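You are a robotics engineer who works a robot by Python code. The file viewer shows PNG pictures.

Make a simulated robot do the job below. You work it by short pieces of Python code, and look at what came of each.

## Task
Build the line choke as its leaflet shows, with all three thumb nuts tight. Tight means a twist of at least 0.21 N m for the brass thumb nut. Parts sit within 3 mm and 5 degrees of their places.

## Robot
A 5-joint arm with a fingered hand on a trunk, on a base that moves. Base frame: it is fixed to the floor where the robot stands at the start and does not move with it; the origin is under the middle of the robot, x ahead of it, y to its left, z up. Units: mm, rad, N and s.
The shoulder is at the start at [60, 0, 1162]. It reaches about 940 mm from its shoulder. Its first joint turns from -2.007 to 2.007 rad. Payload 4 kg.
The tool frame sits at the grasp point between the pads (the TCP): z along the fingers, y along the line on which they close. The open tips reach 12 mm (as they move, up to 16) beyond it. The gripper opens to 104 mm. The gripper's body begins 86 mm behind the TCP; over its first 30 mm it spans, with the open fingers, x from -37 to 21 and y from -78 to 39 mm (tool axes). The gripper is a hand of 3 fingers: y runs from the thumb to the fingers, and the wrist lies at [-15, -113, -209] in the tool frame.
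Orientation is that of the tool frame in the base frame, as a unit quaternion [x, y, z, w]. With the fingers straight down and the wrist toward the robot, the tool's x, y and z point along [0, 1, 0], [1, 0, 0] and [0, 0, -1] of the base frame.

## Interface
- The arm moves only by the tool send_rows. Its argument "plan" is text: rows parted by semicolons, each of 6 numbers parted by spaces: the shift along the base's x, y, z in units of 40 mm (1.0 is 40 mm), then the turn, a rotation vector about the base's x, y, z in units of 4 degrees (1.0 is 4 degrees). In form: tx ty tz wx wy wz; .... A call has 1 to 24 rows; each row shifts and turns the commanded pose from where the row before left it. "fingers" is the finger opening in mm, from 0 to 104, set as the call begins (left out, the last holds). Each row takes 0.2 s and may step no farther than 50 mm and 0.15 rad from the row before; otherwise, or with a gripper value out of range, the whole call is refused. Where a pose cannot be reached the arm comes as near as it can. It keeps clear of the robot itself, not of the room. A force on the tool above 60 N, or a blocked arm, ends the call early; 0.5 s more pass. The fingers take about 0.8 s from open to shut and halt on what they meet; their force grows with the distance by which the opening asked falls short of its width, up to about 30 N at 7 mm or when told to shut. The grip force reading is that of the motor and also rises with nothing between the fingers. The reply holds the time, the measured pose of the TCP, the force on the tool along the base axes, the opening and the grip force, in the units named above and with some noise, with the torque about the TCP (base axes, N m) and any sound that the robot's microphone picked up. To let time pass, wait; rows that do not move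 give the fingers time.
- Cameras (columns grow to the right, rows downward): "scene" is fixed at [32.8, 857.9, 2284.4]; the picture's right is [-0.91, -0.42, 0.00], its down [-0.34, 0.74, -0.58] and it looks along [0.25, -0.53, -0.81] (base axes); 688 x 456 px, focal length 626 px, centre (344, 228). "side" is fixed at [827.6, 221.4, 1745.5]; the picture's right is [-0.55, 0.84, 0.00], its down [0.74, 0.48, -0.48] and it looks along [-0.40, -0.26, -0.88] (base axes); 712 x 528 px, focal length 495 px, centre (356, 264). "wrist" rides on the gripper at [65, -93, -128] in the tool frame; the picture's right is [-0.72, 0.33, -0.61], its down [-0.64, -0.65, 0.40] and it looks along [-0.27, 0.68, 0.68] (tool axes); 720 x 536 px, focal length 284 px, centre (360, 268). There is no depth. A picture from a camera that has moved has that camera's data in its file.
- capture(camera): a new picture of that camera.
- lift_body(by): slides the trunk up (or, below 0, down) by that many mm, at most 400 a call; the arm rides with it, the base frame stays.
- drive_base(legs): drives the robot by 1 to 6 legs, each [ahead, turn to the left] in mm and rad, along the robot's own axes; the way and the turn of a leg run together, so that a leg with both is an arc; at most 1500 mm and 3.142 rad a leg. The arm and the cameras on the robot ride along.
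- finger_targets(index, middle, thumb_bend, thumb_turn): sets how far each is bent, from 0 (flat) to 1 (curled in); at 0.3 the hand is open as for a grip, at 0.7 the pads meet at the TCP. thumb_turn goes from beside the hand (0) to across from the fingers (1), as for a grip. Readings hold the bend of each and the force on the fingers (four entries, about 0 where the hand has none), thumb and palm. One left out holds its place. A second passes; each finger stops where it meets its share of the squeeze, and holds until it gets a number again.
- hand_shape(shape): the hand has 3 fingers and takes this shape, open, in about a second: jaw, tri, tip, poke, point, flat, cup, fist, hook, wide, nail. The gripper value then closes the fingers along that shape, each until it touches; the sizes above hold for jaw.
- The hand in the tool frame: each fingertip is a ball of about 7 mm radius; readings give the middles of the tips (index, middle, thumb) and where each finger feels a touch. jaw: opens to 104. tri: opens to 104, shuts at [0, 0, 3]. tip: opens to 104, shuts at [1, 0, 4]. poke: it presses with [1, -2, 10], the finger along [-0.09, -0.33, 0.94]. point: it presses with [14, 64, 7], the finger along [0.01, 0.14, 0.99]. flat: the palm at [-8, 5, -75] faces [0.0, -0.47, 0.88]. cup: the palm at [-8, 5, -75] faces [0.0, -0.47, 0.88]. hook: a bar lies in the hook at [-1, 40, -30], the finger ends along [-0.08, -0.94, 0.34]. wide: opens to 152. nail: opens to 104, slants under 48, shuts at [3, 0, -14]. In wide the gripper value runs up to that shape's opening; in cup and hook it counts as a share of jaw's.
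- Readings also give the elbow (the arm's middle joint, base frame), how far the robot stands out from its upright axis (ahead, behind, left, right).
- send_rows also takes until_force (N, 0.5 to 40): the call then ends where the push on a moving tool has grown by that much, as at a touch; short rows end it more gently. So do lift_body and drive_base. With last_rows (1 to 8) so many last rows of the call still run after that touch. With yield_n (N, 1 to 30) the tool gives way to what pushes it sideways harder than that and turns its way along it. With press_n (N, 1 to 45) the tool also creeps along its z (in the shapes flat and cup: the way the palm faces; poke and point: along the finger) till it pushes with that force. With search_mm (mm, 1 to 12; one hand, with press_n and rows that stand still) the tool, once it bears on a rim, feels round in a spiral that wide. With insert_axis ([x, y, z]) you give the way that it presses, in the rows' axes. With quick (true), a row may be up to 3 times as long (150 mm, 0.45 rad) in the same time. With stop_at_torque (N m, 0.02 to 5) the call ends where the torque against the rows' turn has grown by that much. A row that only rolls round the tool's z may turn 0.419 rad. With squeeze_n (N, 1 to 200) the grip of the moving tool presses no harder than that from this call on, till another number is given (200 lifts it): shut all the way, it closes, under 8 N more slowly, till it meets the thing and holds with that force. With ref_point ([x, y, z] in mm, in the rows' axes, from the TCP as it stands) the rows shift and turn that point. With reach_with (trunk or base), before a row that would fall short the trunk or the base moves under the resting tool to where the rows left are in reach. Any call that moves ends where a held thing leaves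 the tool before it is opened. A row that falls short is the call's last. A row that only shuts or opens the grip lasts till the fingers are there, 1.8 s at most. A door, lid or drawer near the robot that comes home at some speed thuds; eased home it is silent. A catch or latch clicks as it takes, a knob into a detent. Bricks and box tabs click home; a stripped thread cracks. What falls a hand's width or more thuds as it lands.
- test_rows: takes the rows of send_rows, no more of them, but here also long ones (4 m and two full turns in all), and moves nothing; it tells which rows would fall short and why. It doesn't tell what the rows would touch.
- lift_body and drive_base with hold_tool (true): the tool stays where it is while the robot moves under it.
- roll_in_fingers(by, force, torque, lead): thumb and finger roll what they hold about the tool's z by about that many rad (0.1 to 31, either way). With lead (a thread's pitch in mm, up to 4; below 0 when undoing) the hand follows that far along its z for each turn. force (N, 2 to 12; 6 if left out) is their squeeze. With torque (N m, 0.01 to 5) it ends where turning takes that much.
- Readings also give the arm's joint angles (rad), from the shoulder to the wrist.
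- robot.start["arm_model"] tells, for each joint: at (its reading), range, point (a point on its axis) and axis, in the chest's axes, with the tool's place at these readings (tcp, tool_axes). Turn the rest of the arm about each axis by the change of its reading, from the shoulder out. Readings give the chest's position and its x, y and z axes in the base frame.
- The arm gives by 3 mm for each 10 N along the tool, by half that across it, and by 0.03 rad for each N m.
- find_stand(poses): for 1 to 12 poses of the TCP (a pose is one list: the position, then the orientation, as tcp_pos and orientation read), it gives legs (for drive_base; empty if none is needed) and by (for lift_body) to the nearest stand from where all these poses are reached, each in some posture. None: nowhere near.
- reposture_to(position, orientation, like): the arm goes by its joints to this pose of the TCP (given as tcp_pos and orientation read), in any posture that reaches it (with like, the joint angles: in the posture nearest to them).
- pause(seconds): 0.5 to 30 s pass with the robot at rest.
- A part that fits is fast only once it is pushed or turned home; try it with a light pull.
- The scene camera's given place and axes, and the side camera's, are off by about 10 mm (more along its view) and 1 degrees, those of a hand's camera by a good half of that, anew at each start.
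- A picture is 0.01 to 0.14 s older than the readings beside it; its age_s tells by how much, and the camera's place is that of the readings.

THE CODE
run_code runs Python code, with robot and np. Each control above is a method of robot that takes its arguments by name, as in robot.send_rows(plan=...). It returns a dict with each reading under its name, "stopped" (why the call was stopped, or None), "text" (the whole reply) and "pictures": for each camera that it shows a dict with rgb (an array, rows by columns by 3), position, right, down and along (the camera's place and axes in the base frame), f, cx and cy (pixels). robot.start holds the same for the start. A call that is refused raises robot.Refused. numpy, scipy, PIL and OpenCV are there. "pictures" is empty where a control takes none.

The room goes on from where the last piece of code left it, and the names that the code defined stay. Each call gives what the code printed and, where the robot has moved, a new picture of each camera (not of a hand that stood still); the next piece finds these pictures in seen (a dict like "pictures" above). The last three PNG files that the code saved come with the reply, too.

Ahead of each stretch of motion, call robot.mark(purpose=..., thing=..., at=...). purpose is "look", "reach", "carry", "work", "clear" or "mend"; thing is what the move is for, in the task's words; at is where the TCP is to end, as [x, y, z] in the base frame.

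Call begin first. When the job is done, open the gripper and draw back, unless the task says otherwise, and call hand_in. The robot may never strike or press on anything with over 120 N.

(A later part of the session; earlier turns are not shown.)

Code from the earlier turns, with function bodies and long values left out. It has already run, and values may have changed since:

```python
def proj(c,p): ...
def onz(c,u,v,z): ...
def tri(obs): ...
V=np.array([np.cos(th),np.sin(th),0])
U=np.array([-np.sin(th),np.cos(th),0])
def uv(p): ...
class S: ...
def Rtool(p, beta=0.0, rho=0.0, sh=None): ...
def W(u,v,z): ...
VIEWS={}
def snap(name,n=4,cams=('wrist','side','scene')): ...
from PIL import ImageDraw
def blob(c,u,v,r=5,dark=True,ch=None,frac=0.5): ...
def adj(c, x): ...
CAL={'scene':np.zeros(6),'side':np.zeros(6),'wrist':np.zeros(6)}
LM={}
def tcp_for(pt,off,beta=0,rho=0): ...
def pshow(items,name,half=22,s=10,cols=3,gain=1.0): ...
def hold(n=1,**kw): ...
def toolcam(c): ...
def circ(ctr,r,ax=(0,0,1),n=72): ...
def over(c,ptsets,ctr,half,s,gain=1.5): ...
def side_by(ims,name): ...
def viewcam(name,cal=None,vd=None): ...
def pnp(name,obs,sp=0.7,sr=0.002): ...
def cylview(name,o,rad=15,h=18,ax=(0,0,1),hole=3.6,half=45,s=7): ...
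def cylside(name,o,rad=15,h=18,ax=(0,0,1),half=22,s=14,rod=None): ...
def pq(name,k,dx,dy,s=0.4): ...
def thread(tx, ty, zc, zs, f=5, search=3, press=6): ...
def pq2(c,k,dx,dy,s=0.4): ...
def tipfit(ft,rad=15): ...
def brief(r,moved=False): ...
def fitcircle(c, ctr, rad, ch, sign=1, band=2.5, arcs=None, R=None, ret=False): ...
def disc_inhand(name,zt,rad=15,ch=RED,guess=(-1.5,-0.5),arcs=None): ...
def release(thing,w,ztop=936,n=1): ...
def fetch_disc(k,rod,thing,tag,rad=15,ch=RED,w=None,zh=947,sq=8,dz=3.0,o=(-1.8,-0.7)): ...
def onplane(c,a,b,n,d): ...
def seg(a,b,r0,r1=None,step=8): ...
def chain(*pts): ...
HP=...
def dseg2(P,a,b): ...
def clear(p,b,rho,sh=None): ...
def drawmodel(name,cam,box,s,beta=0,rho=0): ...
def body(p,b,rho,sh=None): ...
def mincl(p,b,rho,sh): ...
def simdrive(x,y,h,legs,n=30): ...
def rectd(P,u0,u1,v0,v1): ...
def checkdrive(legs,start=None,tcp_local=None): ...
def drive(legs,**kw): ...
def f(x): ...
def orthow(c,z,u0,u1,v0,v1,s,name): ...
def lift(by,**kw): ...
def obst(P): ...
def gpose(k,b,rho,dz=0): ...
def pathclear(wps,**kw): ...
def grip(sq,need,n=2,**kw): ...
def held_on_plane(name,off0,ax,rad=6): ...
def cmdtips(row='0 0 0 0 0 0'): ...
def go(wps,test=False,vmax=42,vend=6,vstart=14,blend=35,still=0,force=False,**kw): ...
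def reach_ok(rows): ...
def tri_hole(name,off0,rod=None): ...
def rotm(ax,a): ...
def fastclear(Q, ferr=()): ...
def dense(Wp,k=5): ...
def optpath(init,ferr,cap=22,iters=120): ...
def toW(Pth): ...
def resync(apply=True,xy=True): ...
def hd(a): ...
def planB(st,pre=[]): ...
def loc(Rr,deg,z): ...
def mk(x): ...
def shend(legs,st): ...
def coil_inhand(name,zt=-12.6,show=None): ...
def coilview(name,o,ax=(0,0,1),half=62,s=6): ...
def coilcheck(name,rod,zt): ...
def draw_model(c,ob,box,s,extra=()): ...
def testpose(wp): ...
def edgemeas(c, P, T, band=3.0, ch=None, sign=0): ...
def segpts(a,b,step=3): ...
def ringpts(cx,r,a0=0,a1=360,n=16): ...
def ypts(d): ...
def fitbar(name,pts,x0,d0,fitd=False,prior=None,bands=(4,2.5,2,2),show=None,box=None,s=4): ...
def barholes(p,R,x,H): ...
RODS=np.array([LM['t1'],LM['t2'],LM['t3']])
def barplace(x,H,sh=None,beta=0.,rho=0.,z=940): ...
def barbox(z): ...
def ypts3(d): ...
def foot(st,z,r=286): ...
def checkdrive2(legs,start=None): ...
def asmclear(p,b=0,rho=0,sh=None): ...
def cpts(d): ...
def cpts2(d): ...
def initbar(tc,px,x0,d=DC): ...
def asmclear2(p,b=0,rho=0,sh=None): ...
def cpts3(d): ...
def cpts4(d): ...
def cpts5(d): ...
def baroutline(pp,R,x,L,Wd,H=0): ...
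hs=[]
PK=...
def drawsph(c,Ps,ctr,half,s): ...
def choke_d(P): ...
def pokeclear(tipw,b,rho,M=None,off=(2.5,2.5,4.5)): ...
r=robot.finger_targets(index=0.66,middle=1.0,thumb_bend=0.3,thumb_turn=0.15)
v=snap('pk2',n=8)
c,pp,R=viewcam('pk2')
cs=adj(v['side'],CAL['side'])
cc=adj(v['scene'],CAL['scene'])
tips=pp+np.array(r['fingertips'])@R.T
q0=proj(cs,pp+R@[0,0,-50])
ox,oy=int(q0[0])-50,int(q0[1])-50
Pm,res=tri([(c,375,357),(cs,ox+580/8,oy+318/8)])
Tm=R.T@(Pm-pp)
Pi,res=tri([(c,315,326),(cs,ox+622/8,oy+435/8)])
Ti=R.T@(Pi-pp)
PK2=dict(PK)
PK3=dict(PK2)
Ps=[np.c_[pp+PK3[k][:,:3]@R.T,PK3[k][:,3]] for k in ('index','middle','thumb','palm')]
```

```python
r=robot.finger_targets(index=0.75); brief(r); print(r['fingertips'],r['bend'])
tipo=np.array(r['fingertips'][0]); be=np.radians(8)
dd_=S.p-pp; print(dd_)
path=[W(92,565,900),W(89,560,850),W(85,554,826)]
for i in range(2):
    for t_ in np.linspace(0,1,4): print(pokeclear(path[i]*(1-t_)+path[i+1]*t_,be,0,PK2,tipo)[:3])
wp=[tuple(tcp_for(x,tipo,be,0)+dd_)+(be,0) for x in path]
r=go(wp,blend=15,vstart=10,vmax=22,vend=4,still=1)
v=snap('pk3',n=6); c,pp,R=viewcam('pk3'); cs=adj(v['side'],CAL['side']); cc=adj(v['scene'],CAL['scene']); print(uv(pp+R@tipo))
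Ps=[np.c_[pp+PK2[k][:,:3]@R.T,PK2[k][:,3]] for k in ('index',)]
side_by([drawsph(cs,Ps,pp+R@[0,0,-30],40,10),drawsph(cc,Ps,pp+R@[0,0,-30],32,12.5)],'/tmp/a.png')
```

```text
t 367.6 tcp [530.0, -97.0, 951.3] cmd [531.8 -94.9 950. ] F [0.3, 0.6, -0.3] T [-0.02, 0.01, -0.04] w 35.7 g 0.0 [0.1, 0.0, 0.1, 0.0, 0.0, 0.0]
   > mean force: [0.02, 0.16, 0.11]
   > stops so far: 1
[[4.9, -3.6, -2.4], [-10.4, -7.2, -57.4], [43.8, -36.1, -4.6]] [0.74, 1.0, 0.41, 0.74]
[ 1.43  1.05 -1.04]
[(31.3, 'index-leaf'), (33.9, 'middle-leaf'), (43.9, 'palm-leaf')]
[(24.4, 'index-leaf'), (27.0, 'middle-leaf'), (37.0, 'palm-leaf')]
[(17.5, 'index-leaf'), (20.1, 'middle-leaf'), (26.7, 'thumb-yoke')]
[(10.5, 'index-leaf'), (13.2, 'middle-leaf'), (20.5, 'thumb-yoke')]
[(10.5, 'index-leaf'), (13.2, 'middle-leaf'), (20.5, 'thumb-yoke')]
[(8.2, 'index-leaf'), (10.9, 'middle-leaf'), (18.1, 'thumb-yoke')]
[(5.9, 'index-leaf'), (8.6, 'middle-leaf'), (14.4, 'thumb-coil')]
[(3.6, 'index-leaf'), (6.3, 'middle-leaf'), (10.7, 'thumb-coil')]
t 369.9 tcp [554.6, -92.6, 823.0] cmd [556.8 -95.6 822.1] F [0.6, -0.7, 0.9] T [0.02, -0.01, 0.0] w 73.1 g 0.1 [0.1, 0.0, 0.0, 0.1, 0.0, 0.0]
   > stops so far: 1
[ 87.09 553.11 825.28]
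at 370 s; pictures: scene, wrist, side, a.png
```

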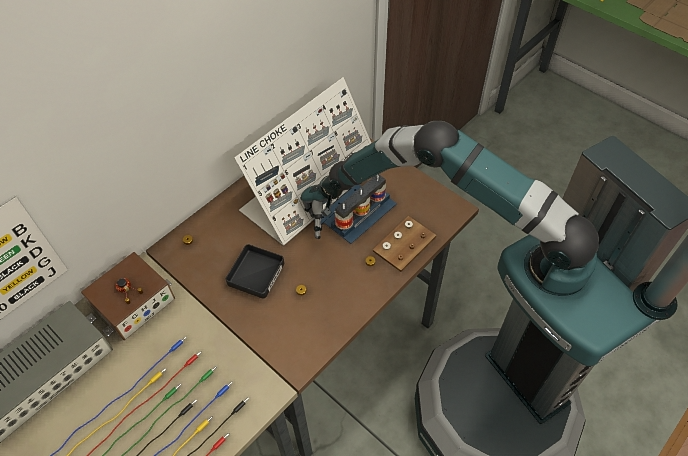

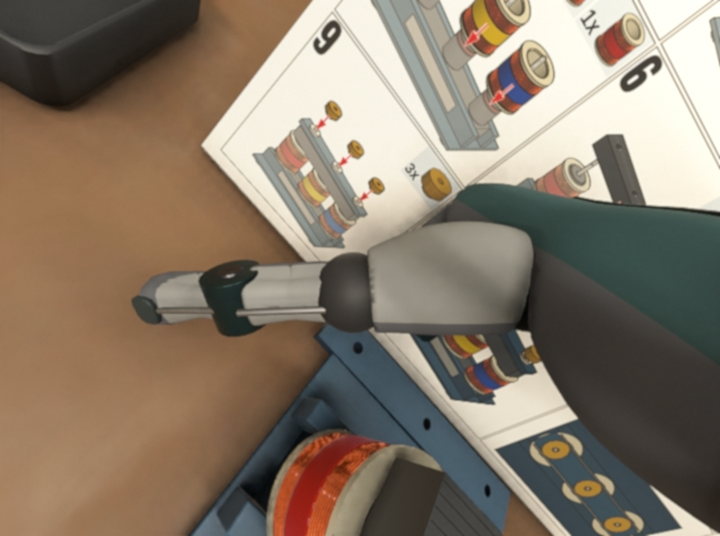

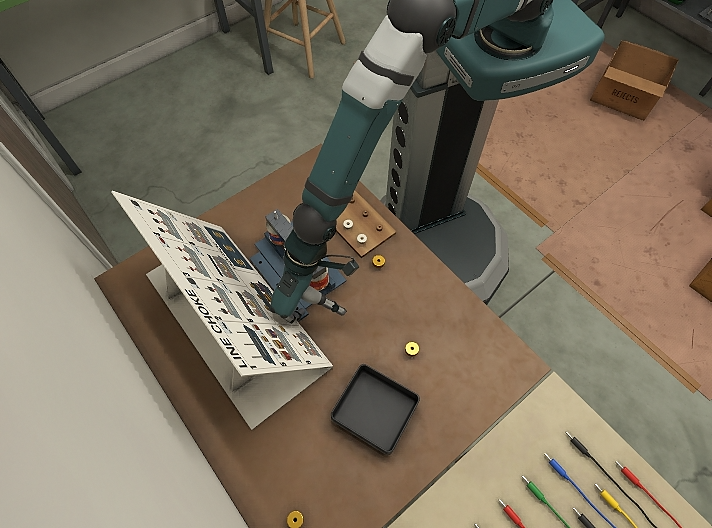

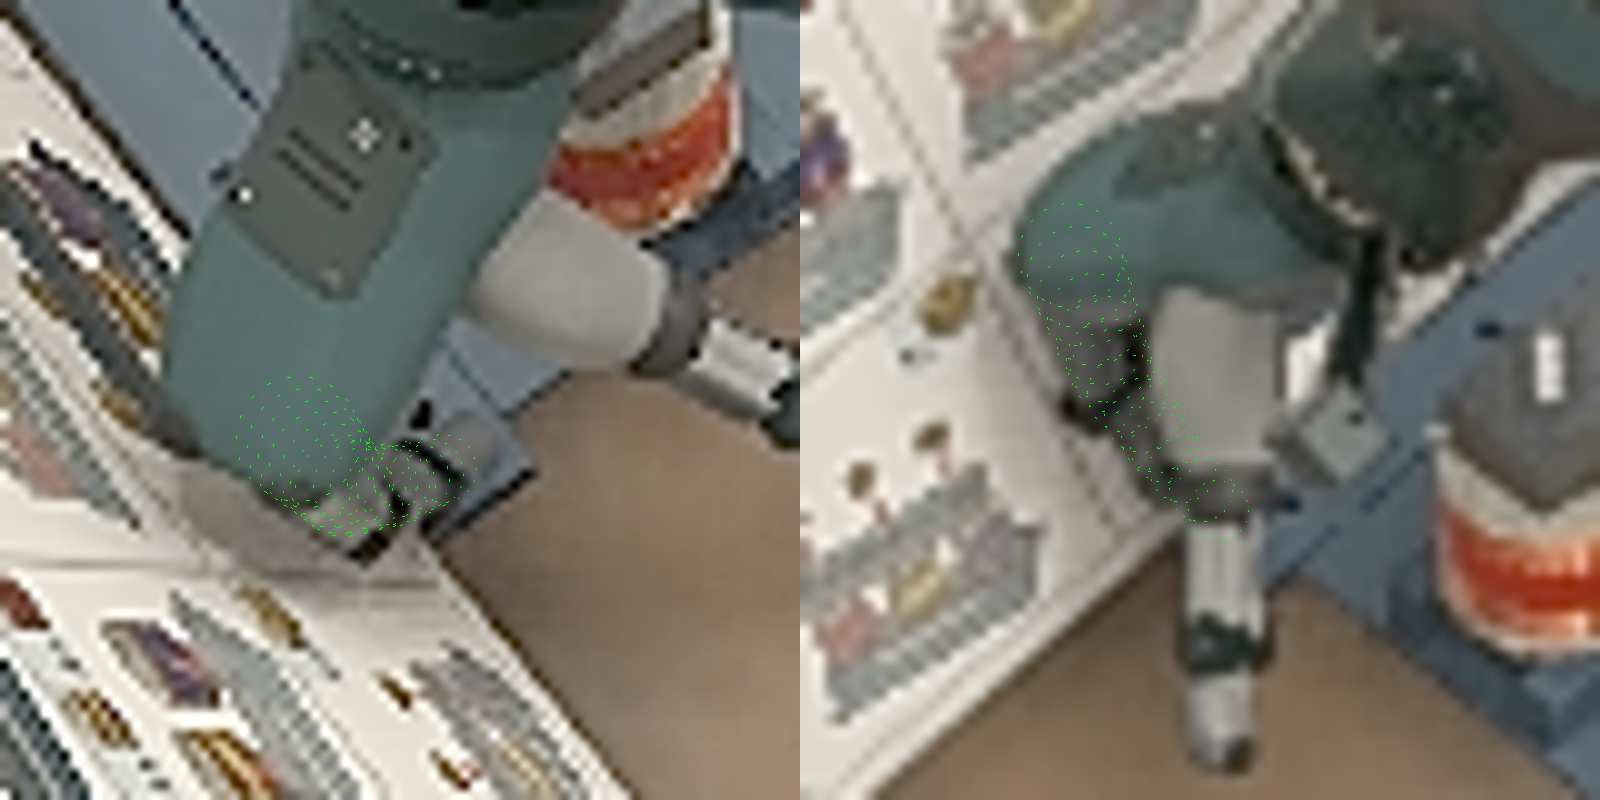

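```python
print(r['text'])
ft=np.array(r['fingertips']); print([uv(pp+R@f).round(1) for f in ft])
q0=proj(cs,pp+R@[0,0,-30]); ox,oy=int(q0[0])-40,int(q0[1])-40
q1=proj(cc,pp+R@[0,0,-30]); ox1,oy1=int(q1[0])-32,int(q1[1])-32
Pp,res=tri([(cs,ox+366/10,oy+532/10),(cc,ox1+(1095-800)/12.5,oy1+405/12.5)]); print('PIP',R.T@(Pp-pp),uv(Pp),res,obst(np.array([[*Pp,9.5]]))['leaf'])
```

```text
time_s: 369.9
tcp_pos: [554.6, -92.6, 823.0]
orientation: [0.758, 0.648, -0.048, -0.052]
ft_force: [0.6, -0.7, 0.9]
ft_torque: [0.02, -0.01, 0.0]
width: 73.1
gripper_force: 0.1
shape: fingers
bend: [0.75, 1.0, 0.33, 0.46]
finger forces: [0.1, 0.0, 0.0, 0.1, 0.0, 0.0]
fingertips: [[4.6, -3.9, -4.3], [-10.4, -7.2, -57.4], [75.1, -53.5, -22.8]]
joint angles: [1.145, 1.15, 0.0, 1.342, 0.0, 0.143, -0.007]
elbow: [230.5, -55.4, 1305.1]
joints allow a turn about the tool's z of: [0.0, 0.0]
trunk travel left (down, up): [-714.0, 276.0]
robot x, y, heading: [-123.7, -51.4, 0.983]
stands out: [403.0, 286.0, 326.0, 646.0]
chest position: [-124.1, -51.8, 1200.6]
chest axes: [[0.5554, 0.8316, 0.0], [-0.8316, 0.5554, 0.0001], [0.0, 0.0, 1.0]]
stops so far: 1
[array([ 86.8, 553.1, 827.2]), array([ 72.7, 559.5, 880.3]), array([149.3, 496.3, 852.3])]
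PIP [ 12.07  24.78 -30.12] [ 99.15 583.59 848.74] [array([-0.15, -0.28]), array([-0.15,  0.16])] [-0.69]
at 370 s; pictures: none, as the robot has not moved
```

```python
tipo=ft[0]
n_=R[:,0]; Pp=onplane(cc,ox1+(1095-800)/12.5,oy1+405/12.5,n_,n_@pp+6.5); print(R.T@(Pp-pp))
Pp2=onplane(cs,ox+366/10,oy+532/10,n_,n_@pp+6.5); print(R.T@(Pp2-pp))
PK4=dict(PK2)
PK4['index']=np.vstack([seg(tuple(tipo),(5.5,12,-17),7,8,step=4),seg((5.5,12,-17),(6.5,27,-36),8,10,step=4),seg((6.5,27,-36),(8,24,-82),10,12,step=4)])
PK4['thumb']=np.vstack([seg((6,-30,-100),(42,-42,-62),22,15,step=4),seg((42,-42,-62),tuple(ft[2]),12,8,step=4)])
print('now',pokeclear(pp+R@tipo,be,0,PK4,tipo))
for b in (4,0,-4,-8):
    for (u_,v_) in ((84,553),(84,549),(68,553.7)):
        print(b,u_,v_,pokeclear(W(u_,v_,814.5),np.radians(b),0,PK4,tipo))
```

```text
[  6.5   29.98 -22.39]
[  6.5   23.82 -13.38]
now [(-1.7, 'index-leaf'), (6.7, 'middle-leaf'), (16.7, 'palm-leaf'), (25.9, 'thumb-yoke')]
4 84 553 [(-5.2, 'index-leaf'), (3.2, 'middle-leaf'), (12.1, 'roll-rod'), (14.7, 'thumb-yoke')]
4 84 549 [(-1.7, 'index-leaf'), (6.6, 'middle-leaf'), (10.8, 'roll-rod'), (11.6, 'thumb-yoke')]
4 68 553.7 [(-5.9, 'index-leaf'), (2.8, 'middle-leaf'), (8.1, 'thumb-yoke'), (12.1, 'thumb-coil')]
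0 84 553 [(-2.2, 'index-leaf'), (5.4, 'roll-rod'), (5.9, 'middle-leaf'), (8.8, 'thumb-yoke')]
0 84 549 [(1.3, 'index-leaf'), (4.8, 'roll-rod'), (5.8, 'thumb-yoke'), (9.3, 'middle-leaf')]
0 68 553.7 [(-2.9, 'index-leaf'), (2.4, 'thumb-yoke'), (5.6, 'middle-leaf'), (6.0, 'roll-rod')]
-4 84 553 [(-0.1, 'roll-rod'), (0.8, 'index-leaf'), (2.8, 'thumb-yoke'), (8.6, 'middle-leaf')]
-4 84 549 [(-0.0, 'roll-rod'), (0.1, 'thumb-yoke'), (4.3, 'index-leaf'), (10.0, 'palm-rod')]
-4 68 553.7 [(-3.5, 'thumb-yoke'), (0.1, 'index-leaf'), (0.7, 'roll-rod'), (3.3, 'thumb-coil')]
-8 84 553 [(-4.8, 'roll-rod'), (-3.2, 'thumb-yoke'), (3.8, 'index-leaf'), (4.6, 'palm-rod')]
-8 84 549 [(-5.5, 'thumb-yoke'), (-3.7, 'roll-rod'), (2.7, 'palm-rod'), (6.8, 'thumb-coil')]
-8 68 553.7 [(-9.7, 'thumb-yoke'), (-3.1, 'roll-rod'), (-1.1, 'thumb-coil'), (-1.0, 'palm-rod')]
at 370 s; pictures: none, as the robot has not moved
```

```python
tip1=np.array([6,7,4.]); be=np.radians(3)
PK5=dict(PK4); PK5['index']=np.vstack([seg(tuple(tip1),(6,17,-14),7,8,step=4),seg((6,17,-14),(6.5,26,-38),8,9.5,step=4),seg((6.5,26,-38),(8,24,-82),9.5,12,step=4)])
print(pokeclear(W(83,552,814.5),be,0,PK5,tip1)); print(pokeclear(W(83,552,822),be,0,PK5,tip1))
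p=tcp_for(W(83,552,823),tip1,be,0)+(S.p-pp); print(uv(p),uv(S.p))
r=go([(p[0],p[1],p[2],be,0)],vstart=6,vmax=9,vend=4)
r=robot.finger_targets(index=0.70); brief(r); print(r['fingertips'],r['bend'])
v=snap('pk4',n=6); c,pp,R=viewcam('pk4'); cs=adj(v['side'],CAL['side']); cc=adj(v['scene'],CAL['scene']); ft=np.array(r['fingertips']); print([uv(pp+R@f).round(1) for f in ft])
Ps=[np.c_[pp+PK5[k][:,:3]@R.T,PK5[k][:,3]] for k in ('index',)]
side_by([drawsph(cs,Ps,pp+R@[0,0,-30],40,10),drawsph(cc,Ps,pp+R@[0,0,-30],32,12.5)],'/tmp/a.png')
```

```text
[(7.0, 'thumb-yoke'), (10.3, 'index-leaf'), (16.5, 'roll-rod'), (18.0, 'middle-leaf')]
[(11.3, 'thumb-yoke'), (14.1, 'index-leaf'), (21.7, 'middle-leaf'), (21.9, 'thumb-rod')]
[ 75.43 548.03 827.03] [ 82.07 558.95 822.08]
t 371.2 tcp [542.1, -98.9, 827.0] cmd [544.3 -98.6 827. ] F [-0.1, -0.2, 1.0] T [0.03, 0.01, 0.04] w 90.3 g 0.1 [0.0, 0.0, 0.1, 0.1, 0.1, 0.0]
   > stops so far: 1
t 372.5 tcp [542.2, -98.8, 826.9] cmd [544.3 -98.6 827. ] F [-0.7, -0.1, -0.2] T [0.01, 0.0, -0.01] w 108.7 g 0.0 [0.0, 0.0, 0.0, 0.1, 0.1, 0.1]
   > mean force: [0.14, 0.01, -0.28]
   > stops so far: 1
[[5.8, 6.0, 4.9], [-9.8, -6.5, -57.2], [102.7, -37.5, -60.3]] [0.7, 1.0, 0.34, 0.16]
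[array([ 81.3, 551.3, 821.9]), array([ 64.7, 544.6, 884.7]), array([171.5, 497.6, 889.1])]
at 373 s; pictures: scene, wrist, side, a.png
```

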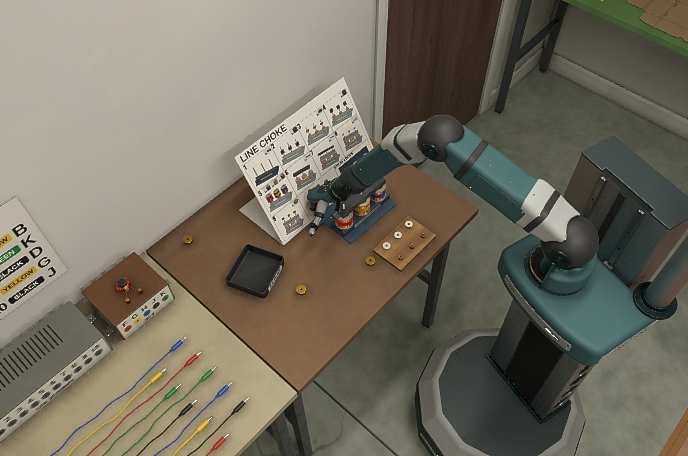

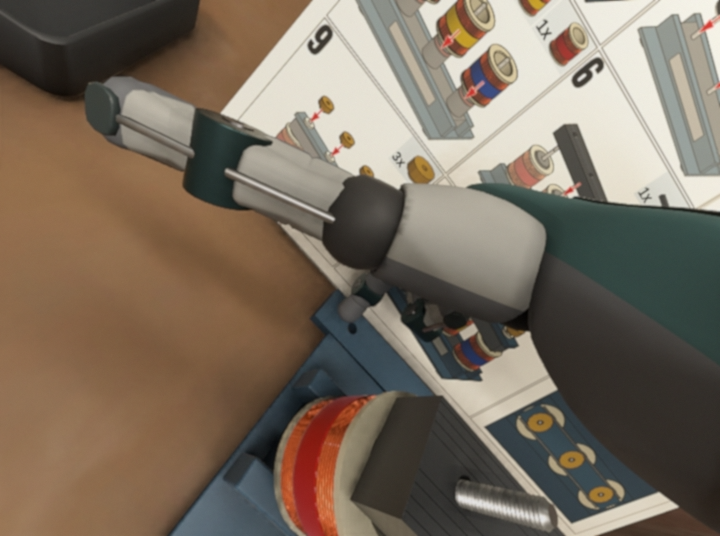

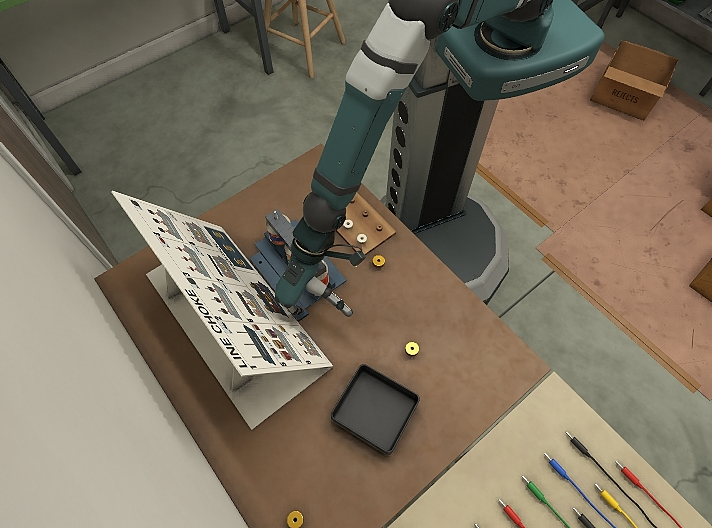

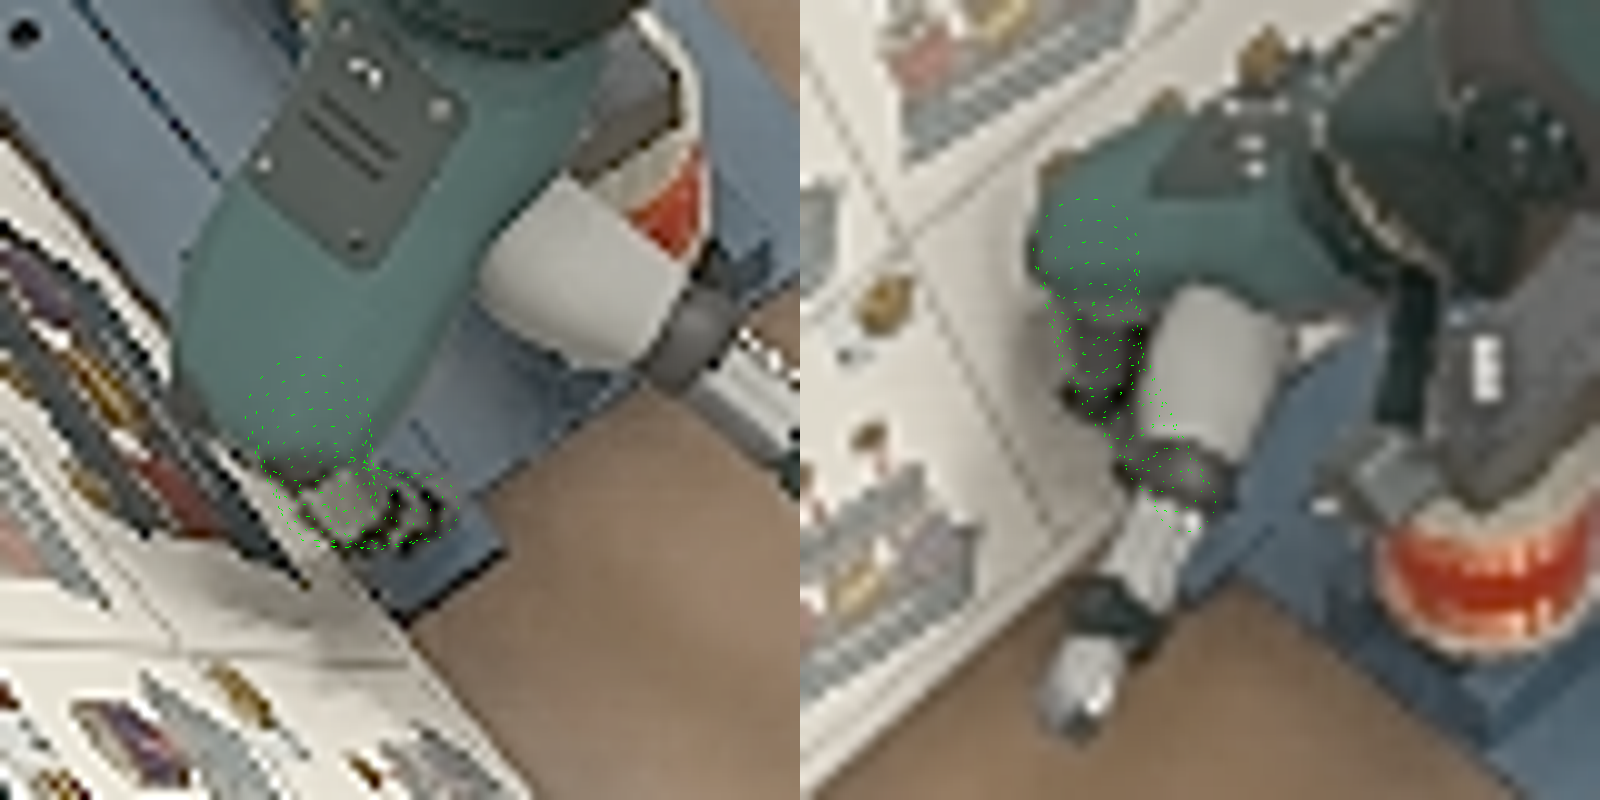

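```python
t=S.p+1.2*U+1.6*V
r=go([(t[0],t[1],S.p[2]-3),(t[0],t[1],S.p[2]-12)],vmax=2,vstart=2,vend=2,blend=1,until_force=3)
print(r['stopped'],r['fingertips'])
assert r['stopped'] and r['finger forces'][0]>0.3
d=resync(apply=False); S.p[2]+=d[2]
r=hold(3,press_n=7); print(r['fingertips'])
t=S.p+30*(U+0.014*V)
r=go([(t[0],t[1],S.p[2])],vmax=8,vstart=3,vend=3,press_n=7); print(r['fingertips'])
v=snap('dr1',n=4,cams=('wrist','side')); cs=adj(v['side'],CAL['side'])
pshow([(cs,W(60,530,807),[],'now')],'/tmp/a.png',half=170,s=3,gain=1.3)
```

```text
t 374.5 tcp [545.3, -97.0, 820.2] cmd [546.2 -97.9 820.2] F [-0.4, 0.4, 1.5] T [0.02, 0.0, 0.01] w 109.4 g 0.5 [1.9, 0.0, 0.0, 0.1, 0.0, 0.0]
   > touch: [[10.8, 7.8, 11.1], -, -]
   > stops so far: 1
   > stopped in row 7: the force on the tool changed by as much as was asked; the commanded pose now lies on the row's line, as far along as the tool got
stopped in row 7: the force on the tool changed by as much as was asked; the commanded pose now lies on the row's line, as far along as the tool got [[5.3, 7.1, 3.8], [-9.8, -6.5, -57.2], [102.7, -37.5, -60.3]]
cmd offset [-1.4   0.68 -0.14]
t 375.6 tcp [545.0, -97.3, 818.6] cmd [546.2 -97.9 820.1] F [0.3, 1.0, 4.6] T [0.05, -0.02, -0.02] w 107.3 g 0.6 [1.7, 0.1, 0.0, 0.1, 0.1, 0.1]
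   > mean force: [0.86, -0.07, 4.05]
   > touch: [[9.8, 2.8, 11.0], -, -]
   > stops so far: 1
[[6.2, 3.0, 2.7], [-9.8, -6.5, -57.2], [102.7, -37.5, -60.3]]
t 377.3 tcp [553.1, -69.6, 815.5] cmd [556.  -69.5 815.5] F [-2.0, -1.1, 4.2] T [0.03, -0.1, -0.03] w 113.5 g 1.4 [4.5, 0.1, 0.0, 0.1, 0.1, 0.1]
   > touch: [[9.5, 17.5, 13.9], -, -]
   > stops so far: 1
[[6.5, 14.4, 6.1], [-9.8, -6.5, -57.2], [102.7, -37.5, -60.3]]
at 377 s; pictures: scene, wrist, side, a.png
```

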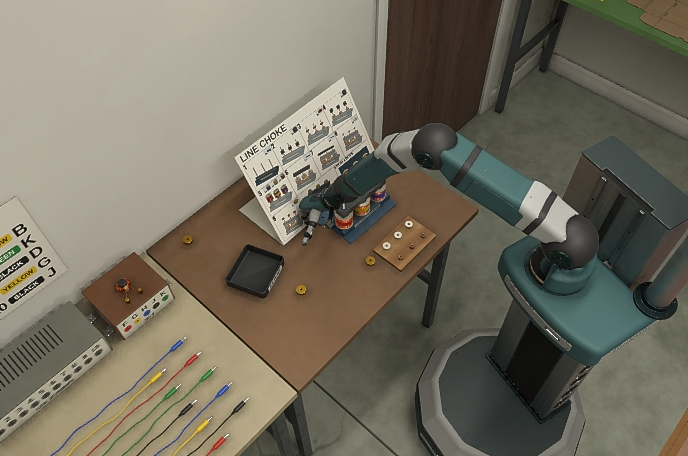

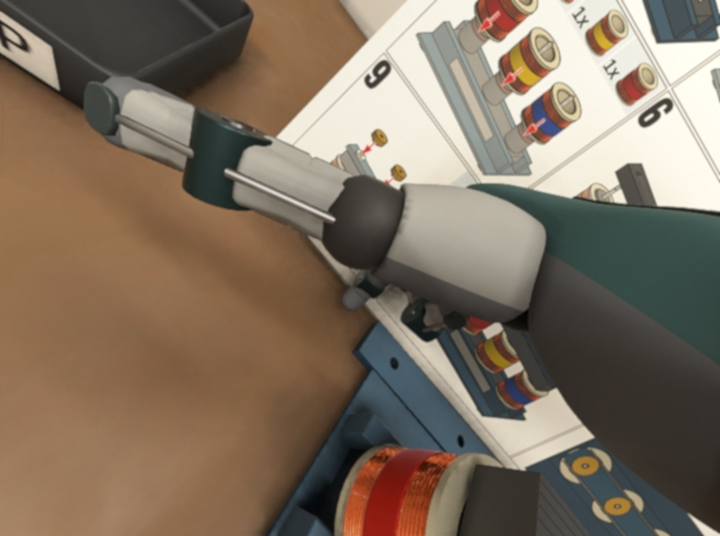

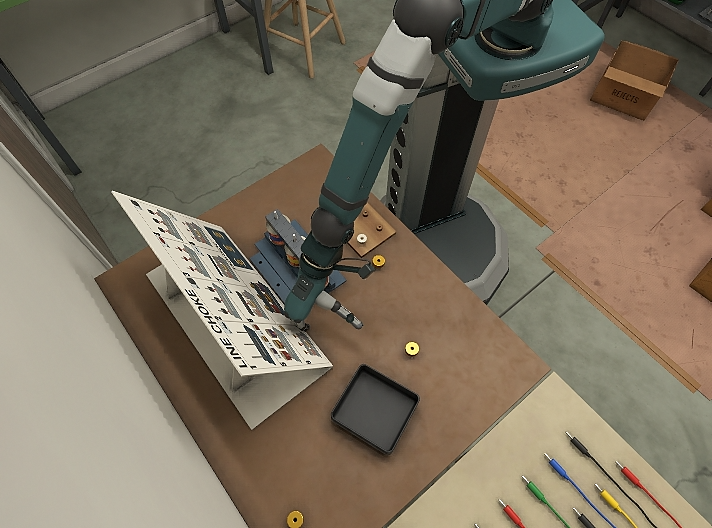

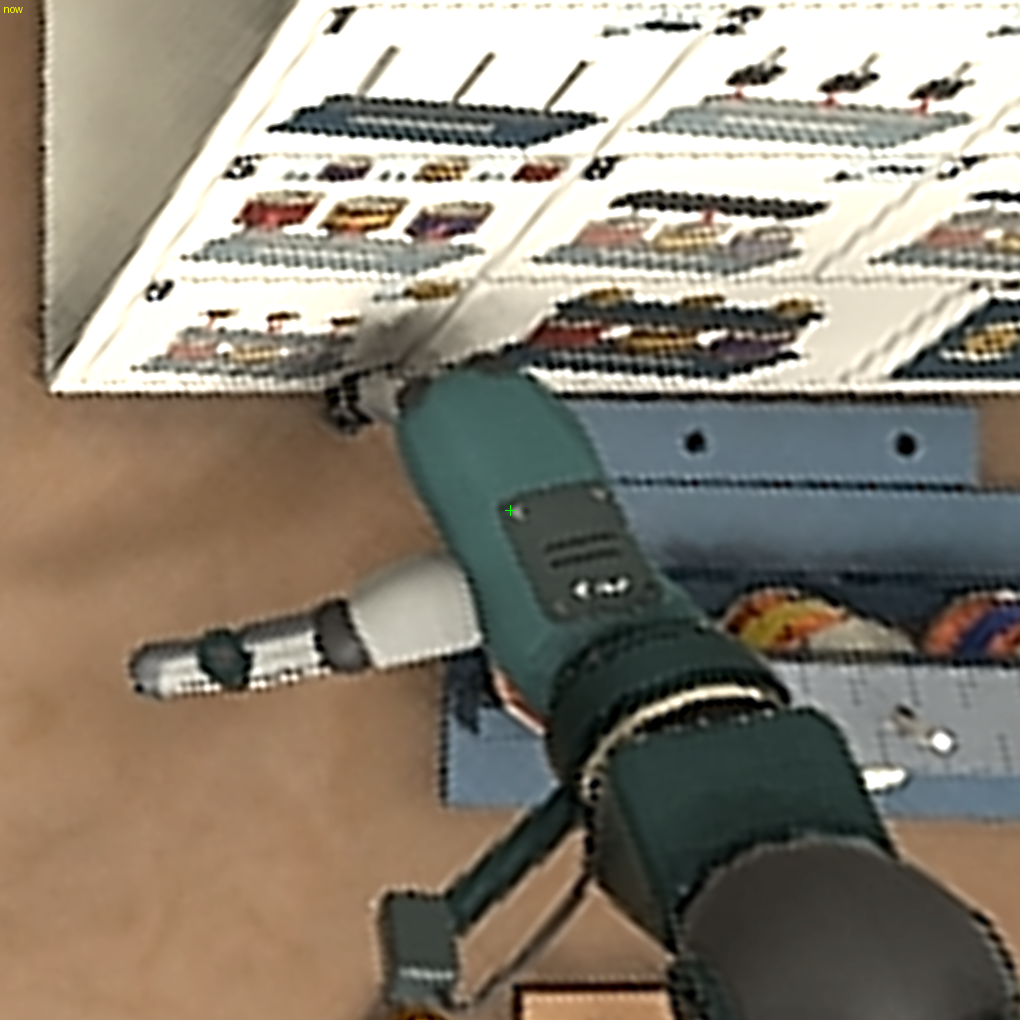

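```python
c,pp,R=viewcam('dr1')
for q in hs: print(uv(onz(c,*blob(c,*proj(c,q),r=9),807.5)))
PK6=dict(PK5); tm=np.array([52.,-38,-80])
tc=toolcam(VIEWS['dr1']['wrist']); 
Pm,res=tri([(c,364,222),(cs,*proj(cs,W(60-(340-510)/3,530-(636-510)/3,807)))]); tm=R.T@(Pm-pp); print('thumb MCP',tm,res)
PK6['thumb']=np.vstack([seg((10,-28,-100),tuple(tm),22,15,step=4),seg(tuple(tm),(102.7,-37.5,-60.3),12,9,step=4)])
co=np.array([10.3,7.3,11.4])
for rh in (0,-10,-16,-22):
    for b in (0,4,8):
        Rr=Rtool(tcp_for(W(66,553.7,806.5),co,np.radians(b),np.radians(rh)),np.radians(b),np.radians(rh))
        print(rh,b,'tilt',round(np.degrees(-Rr[2,0]),1),pokeclear(W(63,553.7,806.5),np.radians(b),np.radians(rh),PK6,co))
Ps=[np.c_[pp+PK6[k][:,:3]@R.T,PK6[k][:,3]] for k in ('index','middle','thumb','palm')]
drawsph(cs,Ps,pp+R@[20,-10,-60],50,8).save('/tmp/a.png')
```

```text
[ 68.25 554.26 807.5 ]
[ -1.98 553.3  807.5 ]
[-74.18 548.07 807.5 ]
thumb MCP [ 50.33 -33.98 -79.1 ] [array([-0.98, -0.55]), array([-0.11, -0.1 ])]
0 0 tilt -0.0 [(0.1, 'thumb-yoke'), (9.5, 'index-leaf'), (9.7, 'thumb-rod'), (13.5, 'palm-rod')]
0 4 tilt -0.0 [(7.0, 'thumb-yoke'), (7.6, 'index-leaf'), (15.4, 'middle-leaf'), (17.6, 'thumb-rod')]
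0 8 tilt -0.0 [(5.0, 'index-leaf'), (12.1, 'middle-leaf'), (13.8, 'thumb-yoke'), (22.4, 'palm-leaf')]
-10 0 tilt 6.0 [(-1.1, 'thumb-yoke'), (9.7, 'index-leaf'), (10.7, 'thumb-rod'), (14.4, 'palm-rod')]
-10 4 tilt 5.4 [(5.1, 'thumb-yoke'), (7.8, 'index-leaf'), (14.4, 'middle-leaf'), (18.4, 'thumb-rod')]
-10 8 tilt 4.8 [(5.8, 'index-leaf'), (10.9, 'middle-leaf'), (11.6, 'thumb-yoke'), (21.1, 'palm-leaf')]
-16 0 tilt 9.5 [(-1.7, 'thumb-yoke'), (9.7, 'index-leaf'), (11.4, 'thumb-rod'), (13.0, 'thumb-coil')]
-16 4 tilt 8.6 [(4.1, 'thumb-yoke'), (8.1, 'index-leaf'), (14.2, 'middle-leaf'), (17.5, 'thumb-coil')]
-16 8 tilt 7.7 [(6.2, 'index-leaf'), (10.2, 'thumb-yoke'), (10.5, 'middle-leaf'), (21.0, 'palm-leaf')]
-22 0 tilt 12.9 [(-2.1, 'thumb-yoke'), (9.6, 'index-leaf'), (10.9, 'thumb-coil'), (12.0, 'thumb-rod')]
-22 4 tilt 11.7 [(3.2, 'thumb-yoke'), (8.5, 'index-leaf'), (14.2, 'middle-leaf'), (15.1, 'thumb-coil')]
-22 8 tilt 10.4 [(6.7, 'index-leaf'), (8.9, 'thumb-yoke'), (10.5, 'middle-leaf'), (19.5, 'thumb-coil')]
at 377 s; pictures: a.png
```

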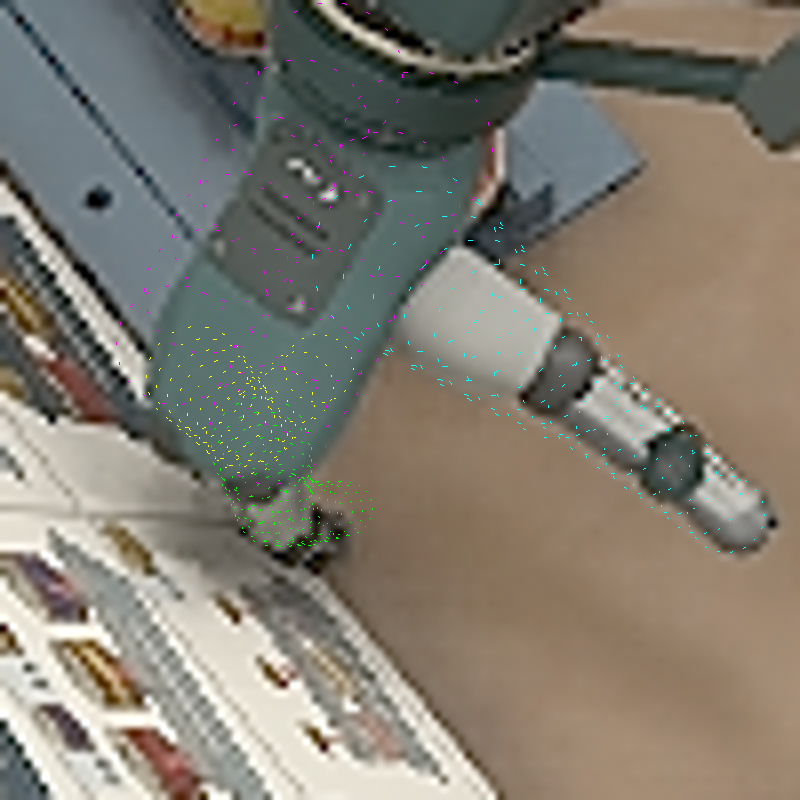

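```python
d=resync(apply=False); S.p[2]+=d[2]; S.nz=9; print(S.p,pp)
dd_=np.array([1.2,-0.3,0.])
be,rh=np.radians(7),np.radians(-22)
p1=tcp_for(W(100,553,816),co,np.radians(5),np.radians(-8))+dd_; p2=tcp_for(W(67,554,813),co,be,rh)+dd_
print(uv(S.p),uv(p1),uv(p2))
r=go([(S.p[0],S.p[1],S.p[2]+12),(*p1,np.radians(5),np.radians(-8)),(*p2,be,rh)],blend=8,vstart=6,vmax=20,vend=4,still=1)
v=snap('dr2',n=6,cams=('wrist','side')); c,pp,R=viewcam('dr2'); ft=np.array(r['fingertips']); print(ft[0],uv(pp+R@co),uv(pp+R@ft[0]))
over(c,[[pp+R@co],circ(W(68.2,554.1,807.5),3.5,n=24),circ(pp+R@ft[0],7,c['along'],n=24)],pp+R@co,45,8).save('/tmp/a.png')
```

```text
cmd offset [-2.44 -0.33 -3.21]
[555.96 -69.54 812.29] [554.47 -69.84 815.48]
[106.63 550.05 812.29] [ 89.32 550.94 828.75] [ 57.66 553.91 827.1 ]
t 379.4 tcp [543.3, -116.0, 828.2] cmd [ 544.4 -117.3  827.1] F [-1.9, -0.3, 0.5] T [-0.01, -0.02, 0.01] w 125.5 g 1.0 [1.5, 0.0, 0.0, 0.0, 0.1, 0.0]
   > touch: [[0.8, 42.7, 13.0], -, -]
   > stops so far: 1
[ 5.3 37.1  6. ] [ 67.49 553.92 814.06] [ 77.14 583.02 815.68]
at 379 s; pictures: scene, wrist, side, a.png
```

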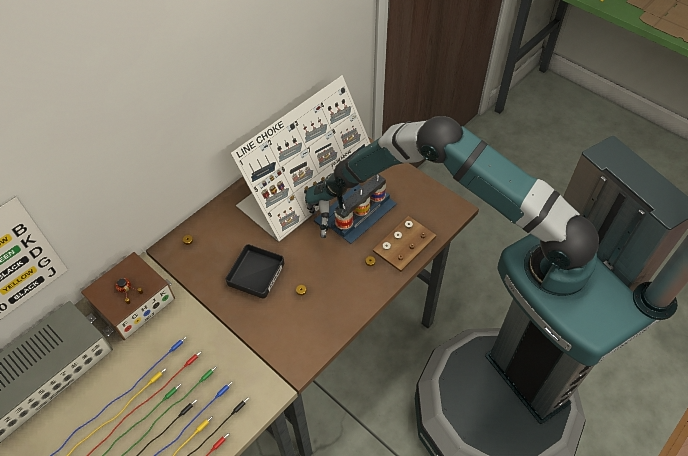

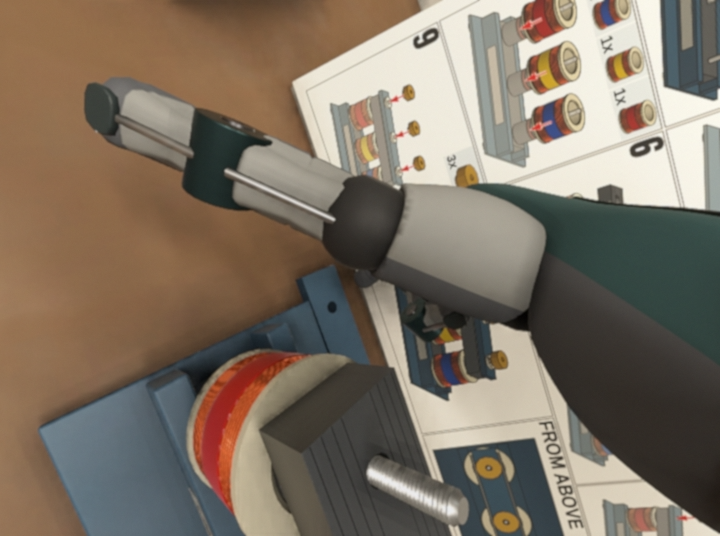

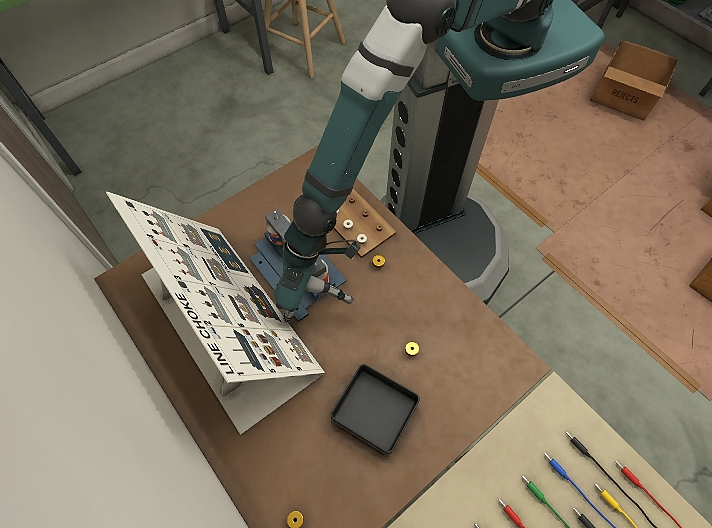

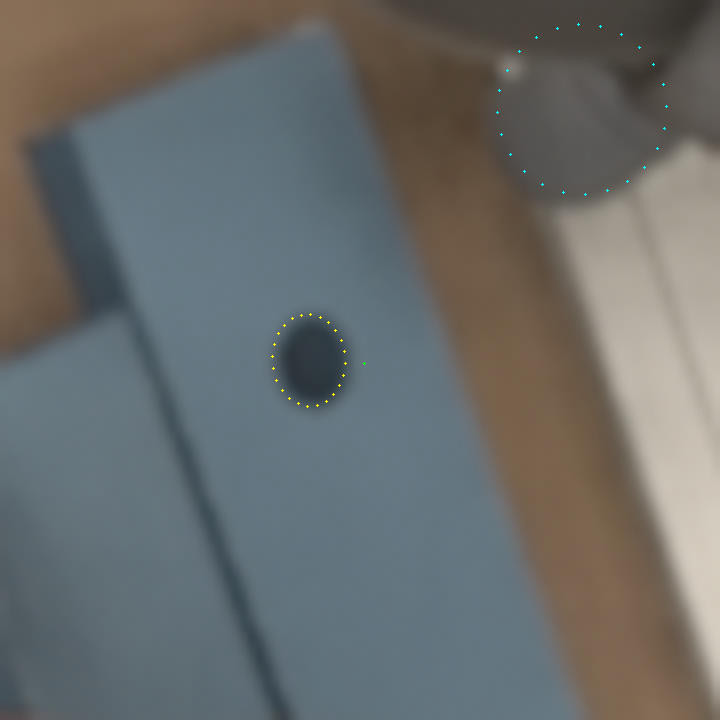

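```python
r=robot.finger_targets(index=0.70); brief(r); print(r['fingertips'],r['bend'])
v=snap('dr3',n=8); cs=adj(v['side'],CAL['side']); cc=adj(v['scene'],CAL['scene'])
c1=adj(VIEWS['free1']['side'],CAL['side']); c2=adj(VIEWS['free1']['scene'],CAL['scene'])
its=[(cs,LM[k],[5,10,15,20],k) for k in ('L1','Ltl','Ltr','L4')]+[(cc,LM[k],[5,10,15,20],k) for k in ('L1','Ltl','Ltr')]
pshow(its,'/tmp/a.png',half=32,s=6,cols=4)
```

```text
t 380.4 tcp [543.7, -116.2, 827.9] cmd [ 544.4 -117.3  827.1] F [-0.2, -0.2, -0.1] T [0.01, -0.04, -0.02] w 119.4 g 0.1 [0.1, 0.1, 0.0, 0.1, 0.1, 0.0]
   > mean force: [-0.46, -0.17, 0.21]
   > stops so far: 1
[[7.3, 28.5, 6.9], [-9.8, -6.5, -57.2], [102.7, -37.5, -60.3]] [0.51, 1.0, 0.34, 0.16]
at 380 s; pictures: scene, wrist, side, a.png
```

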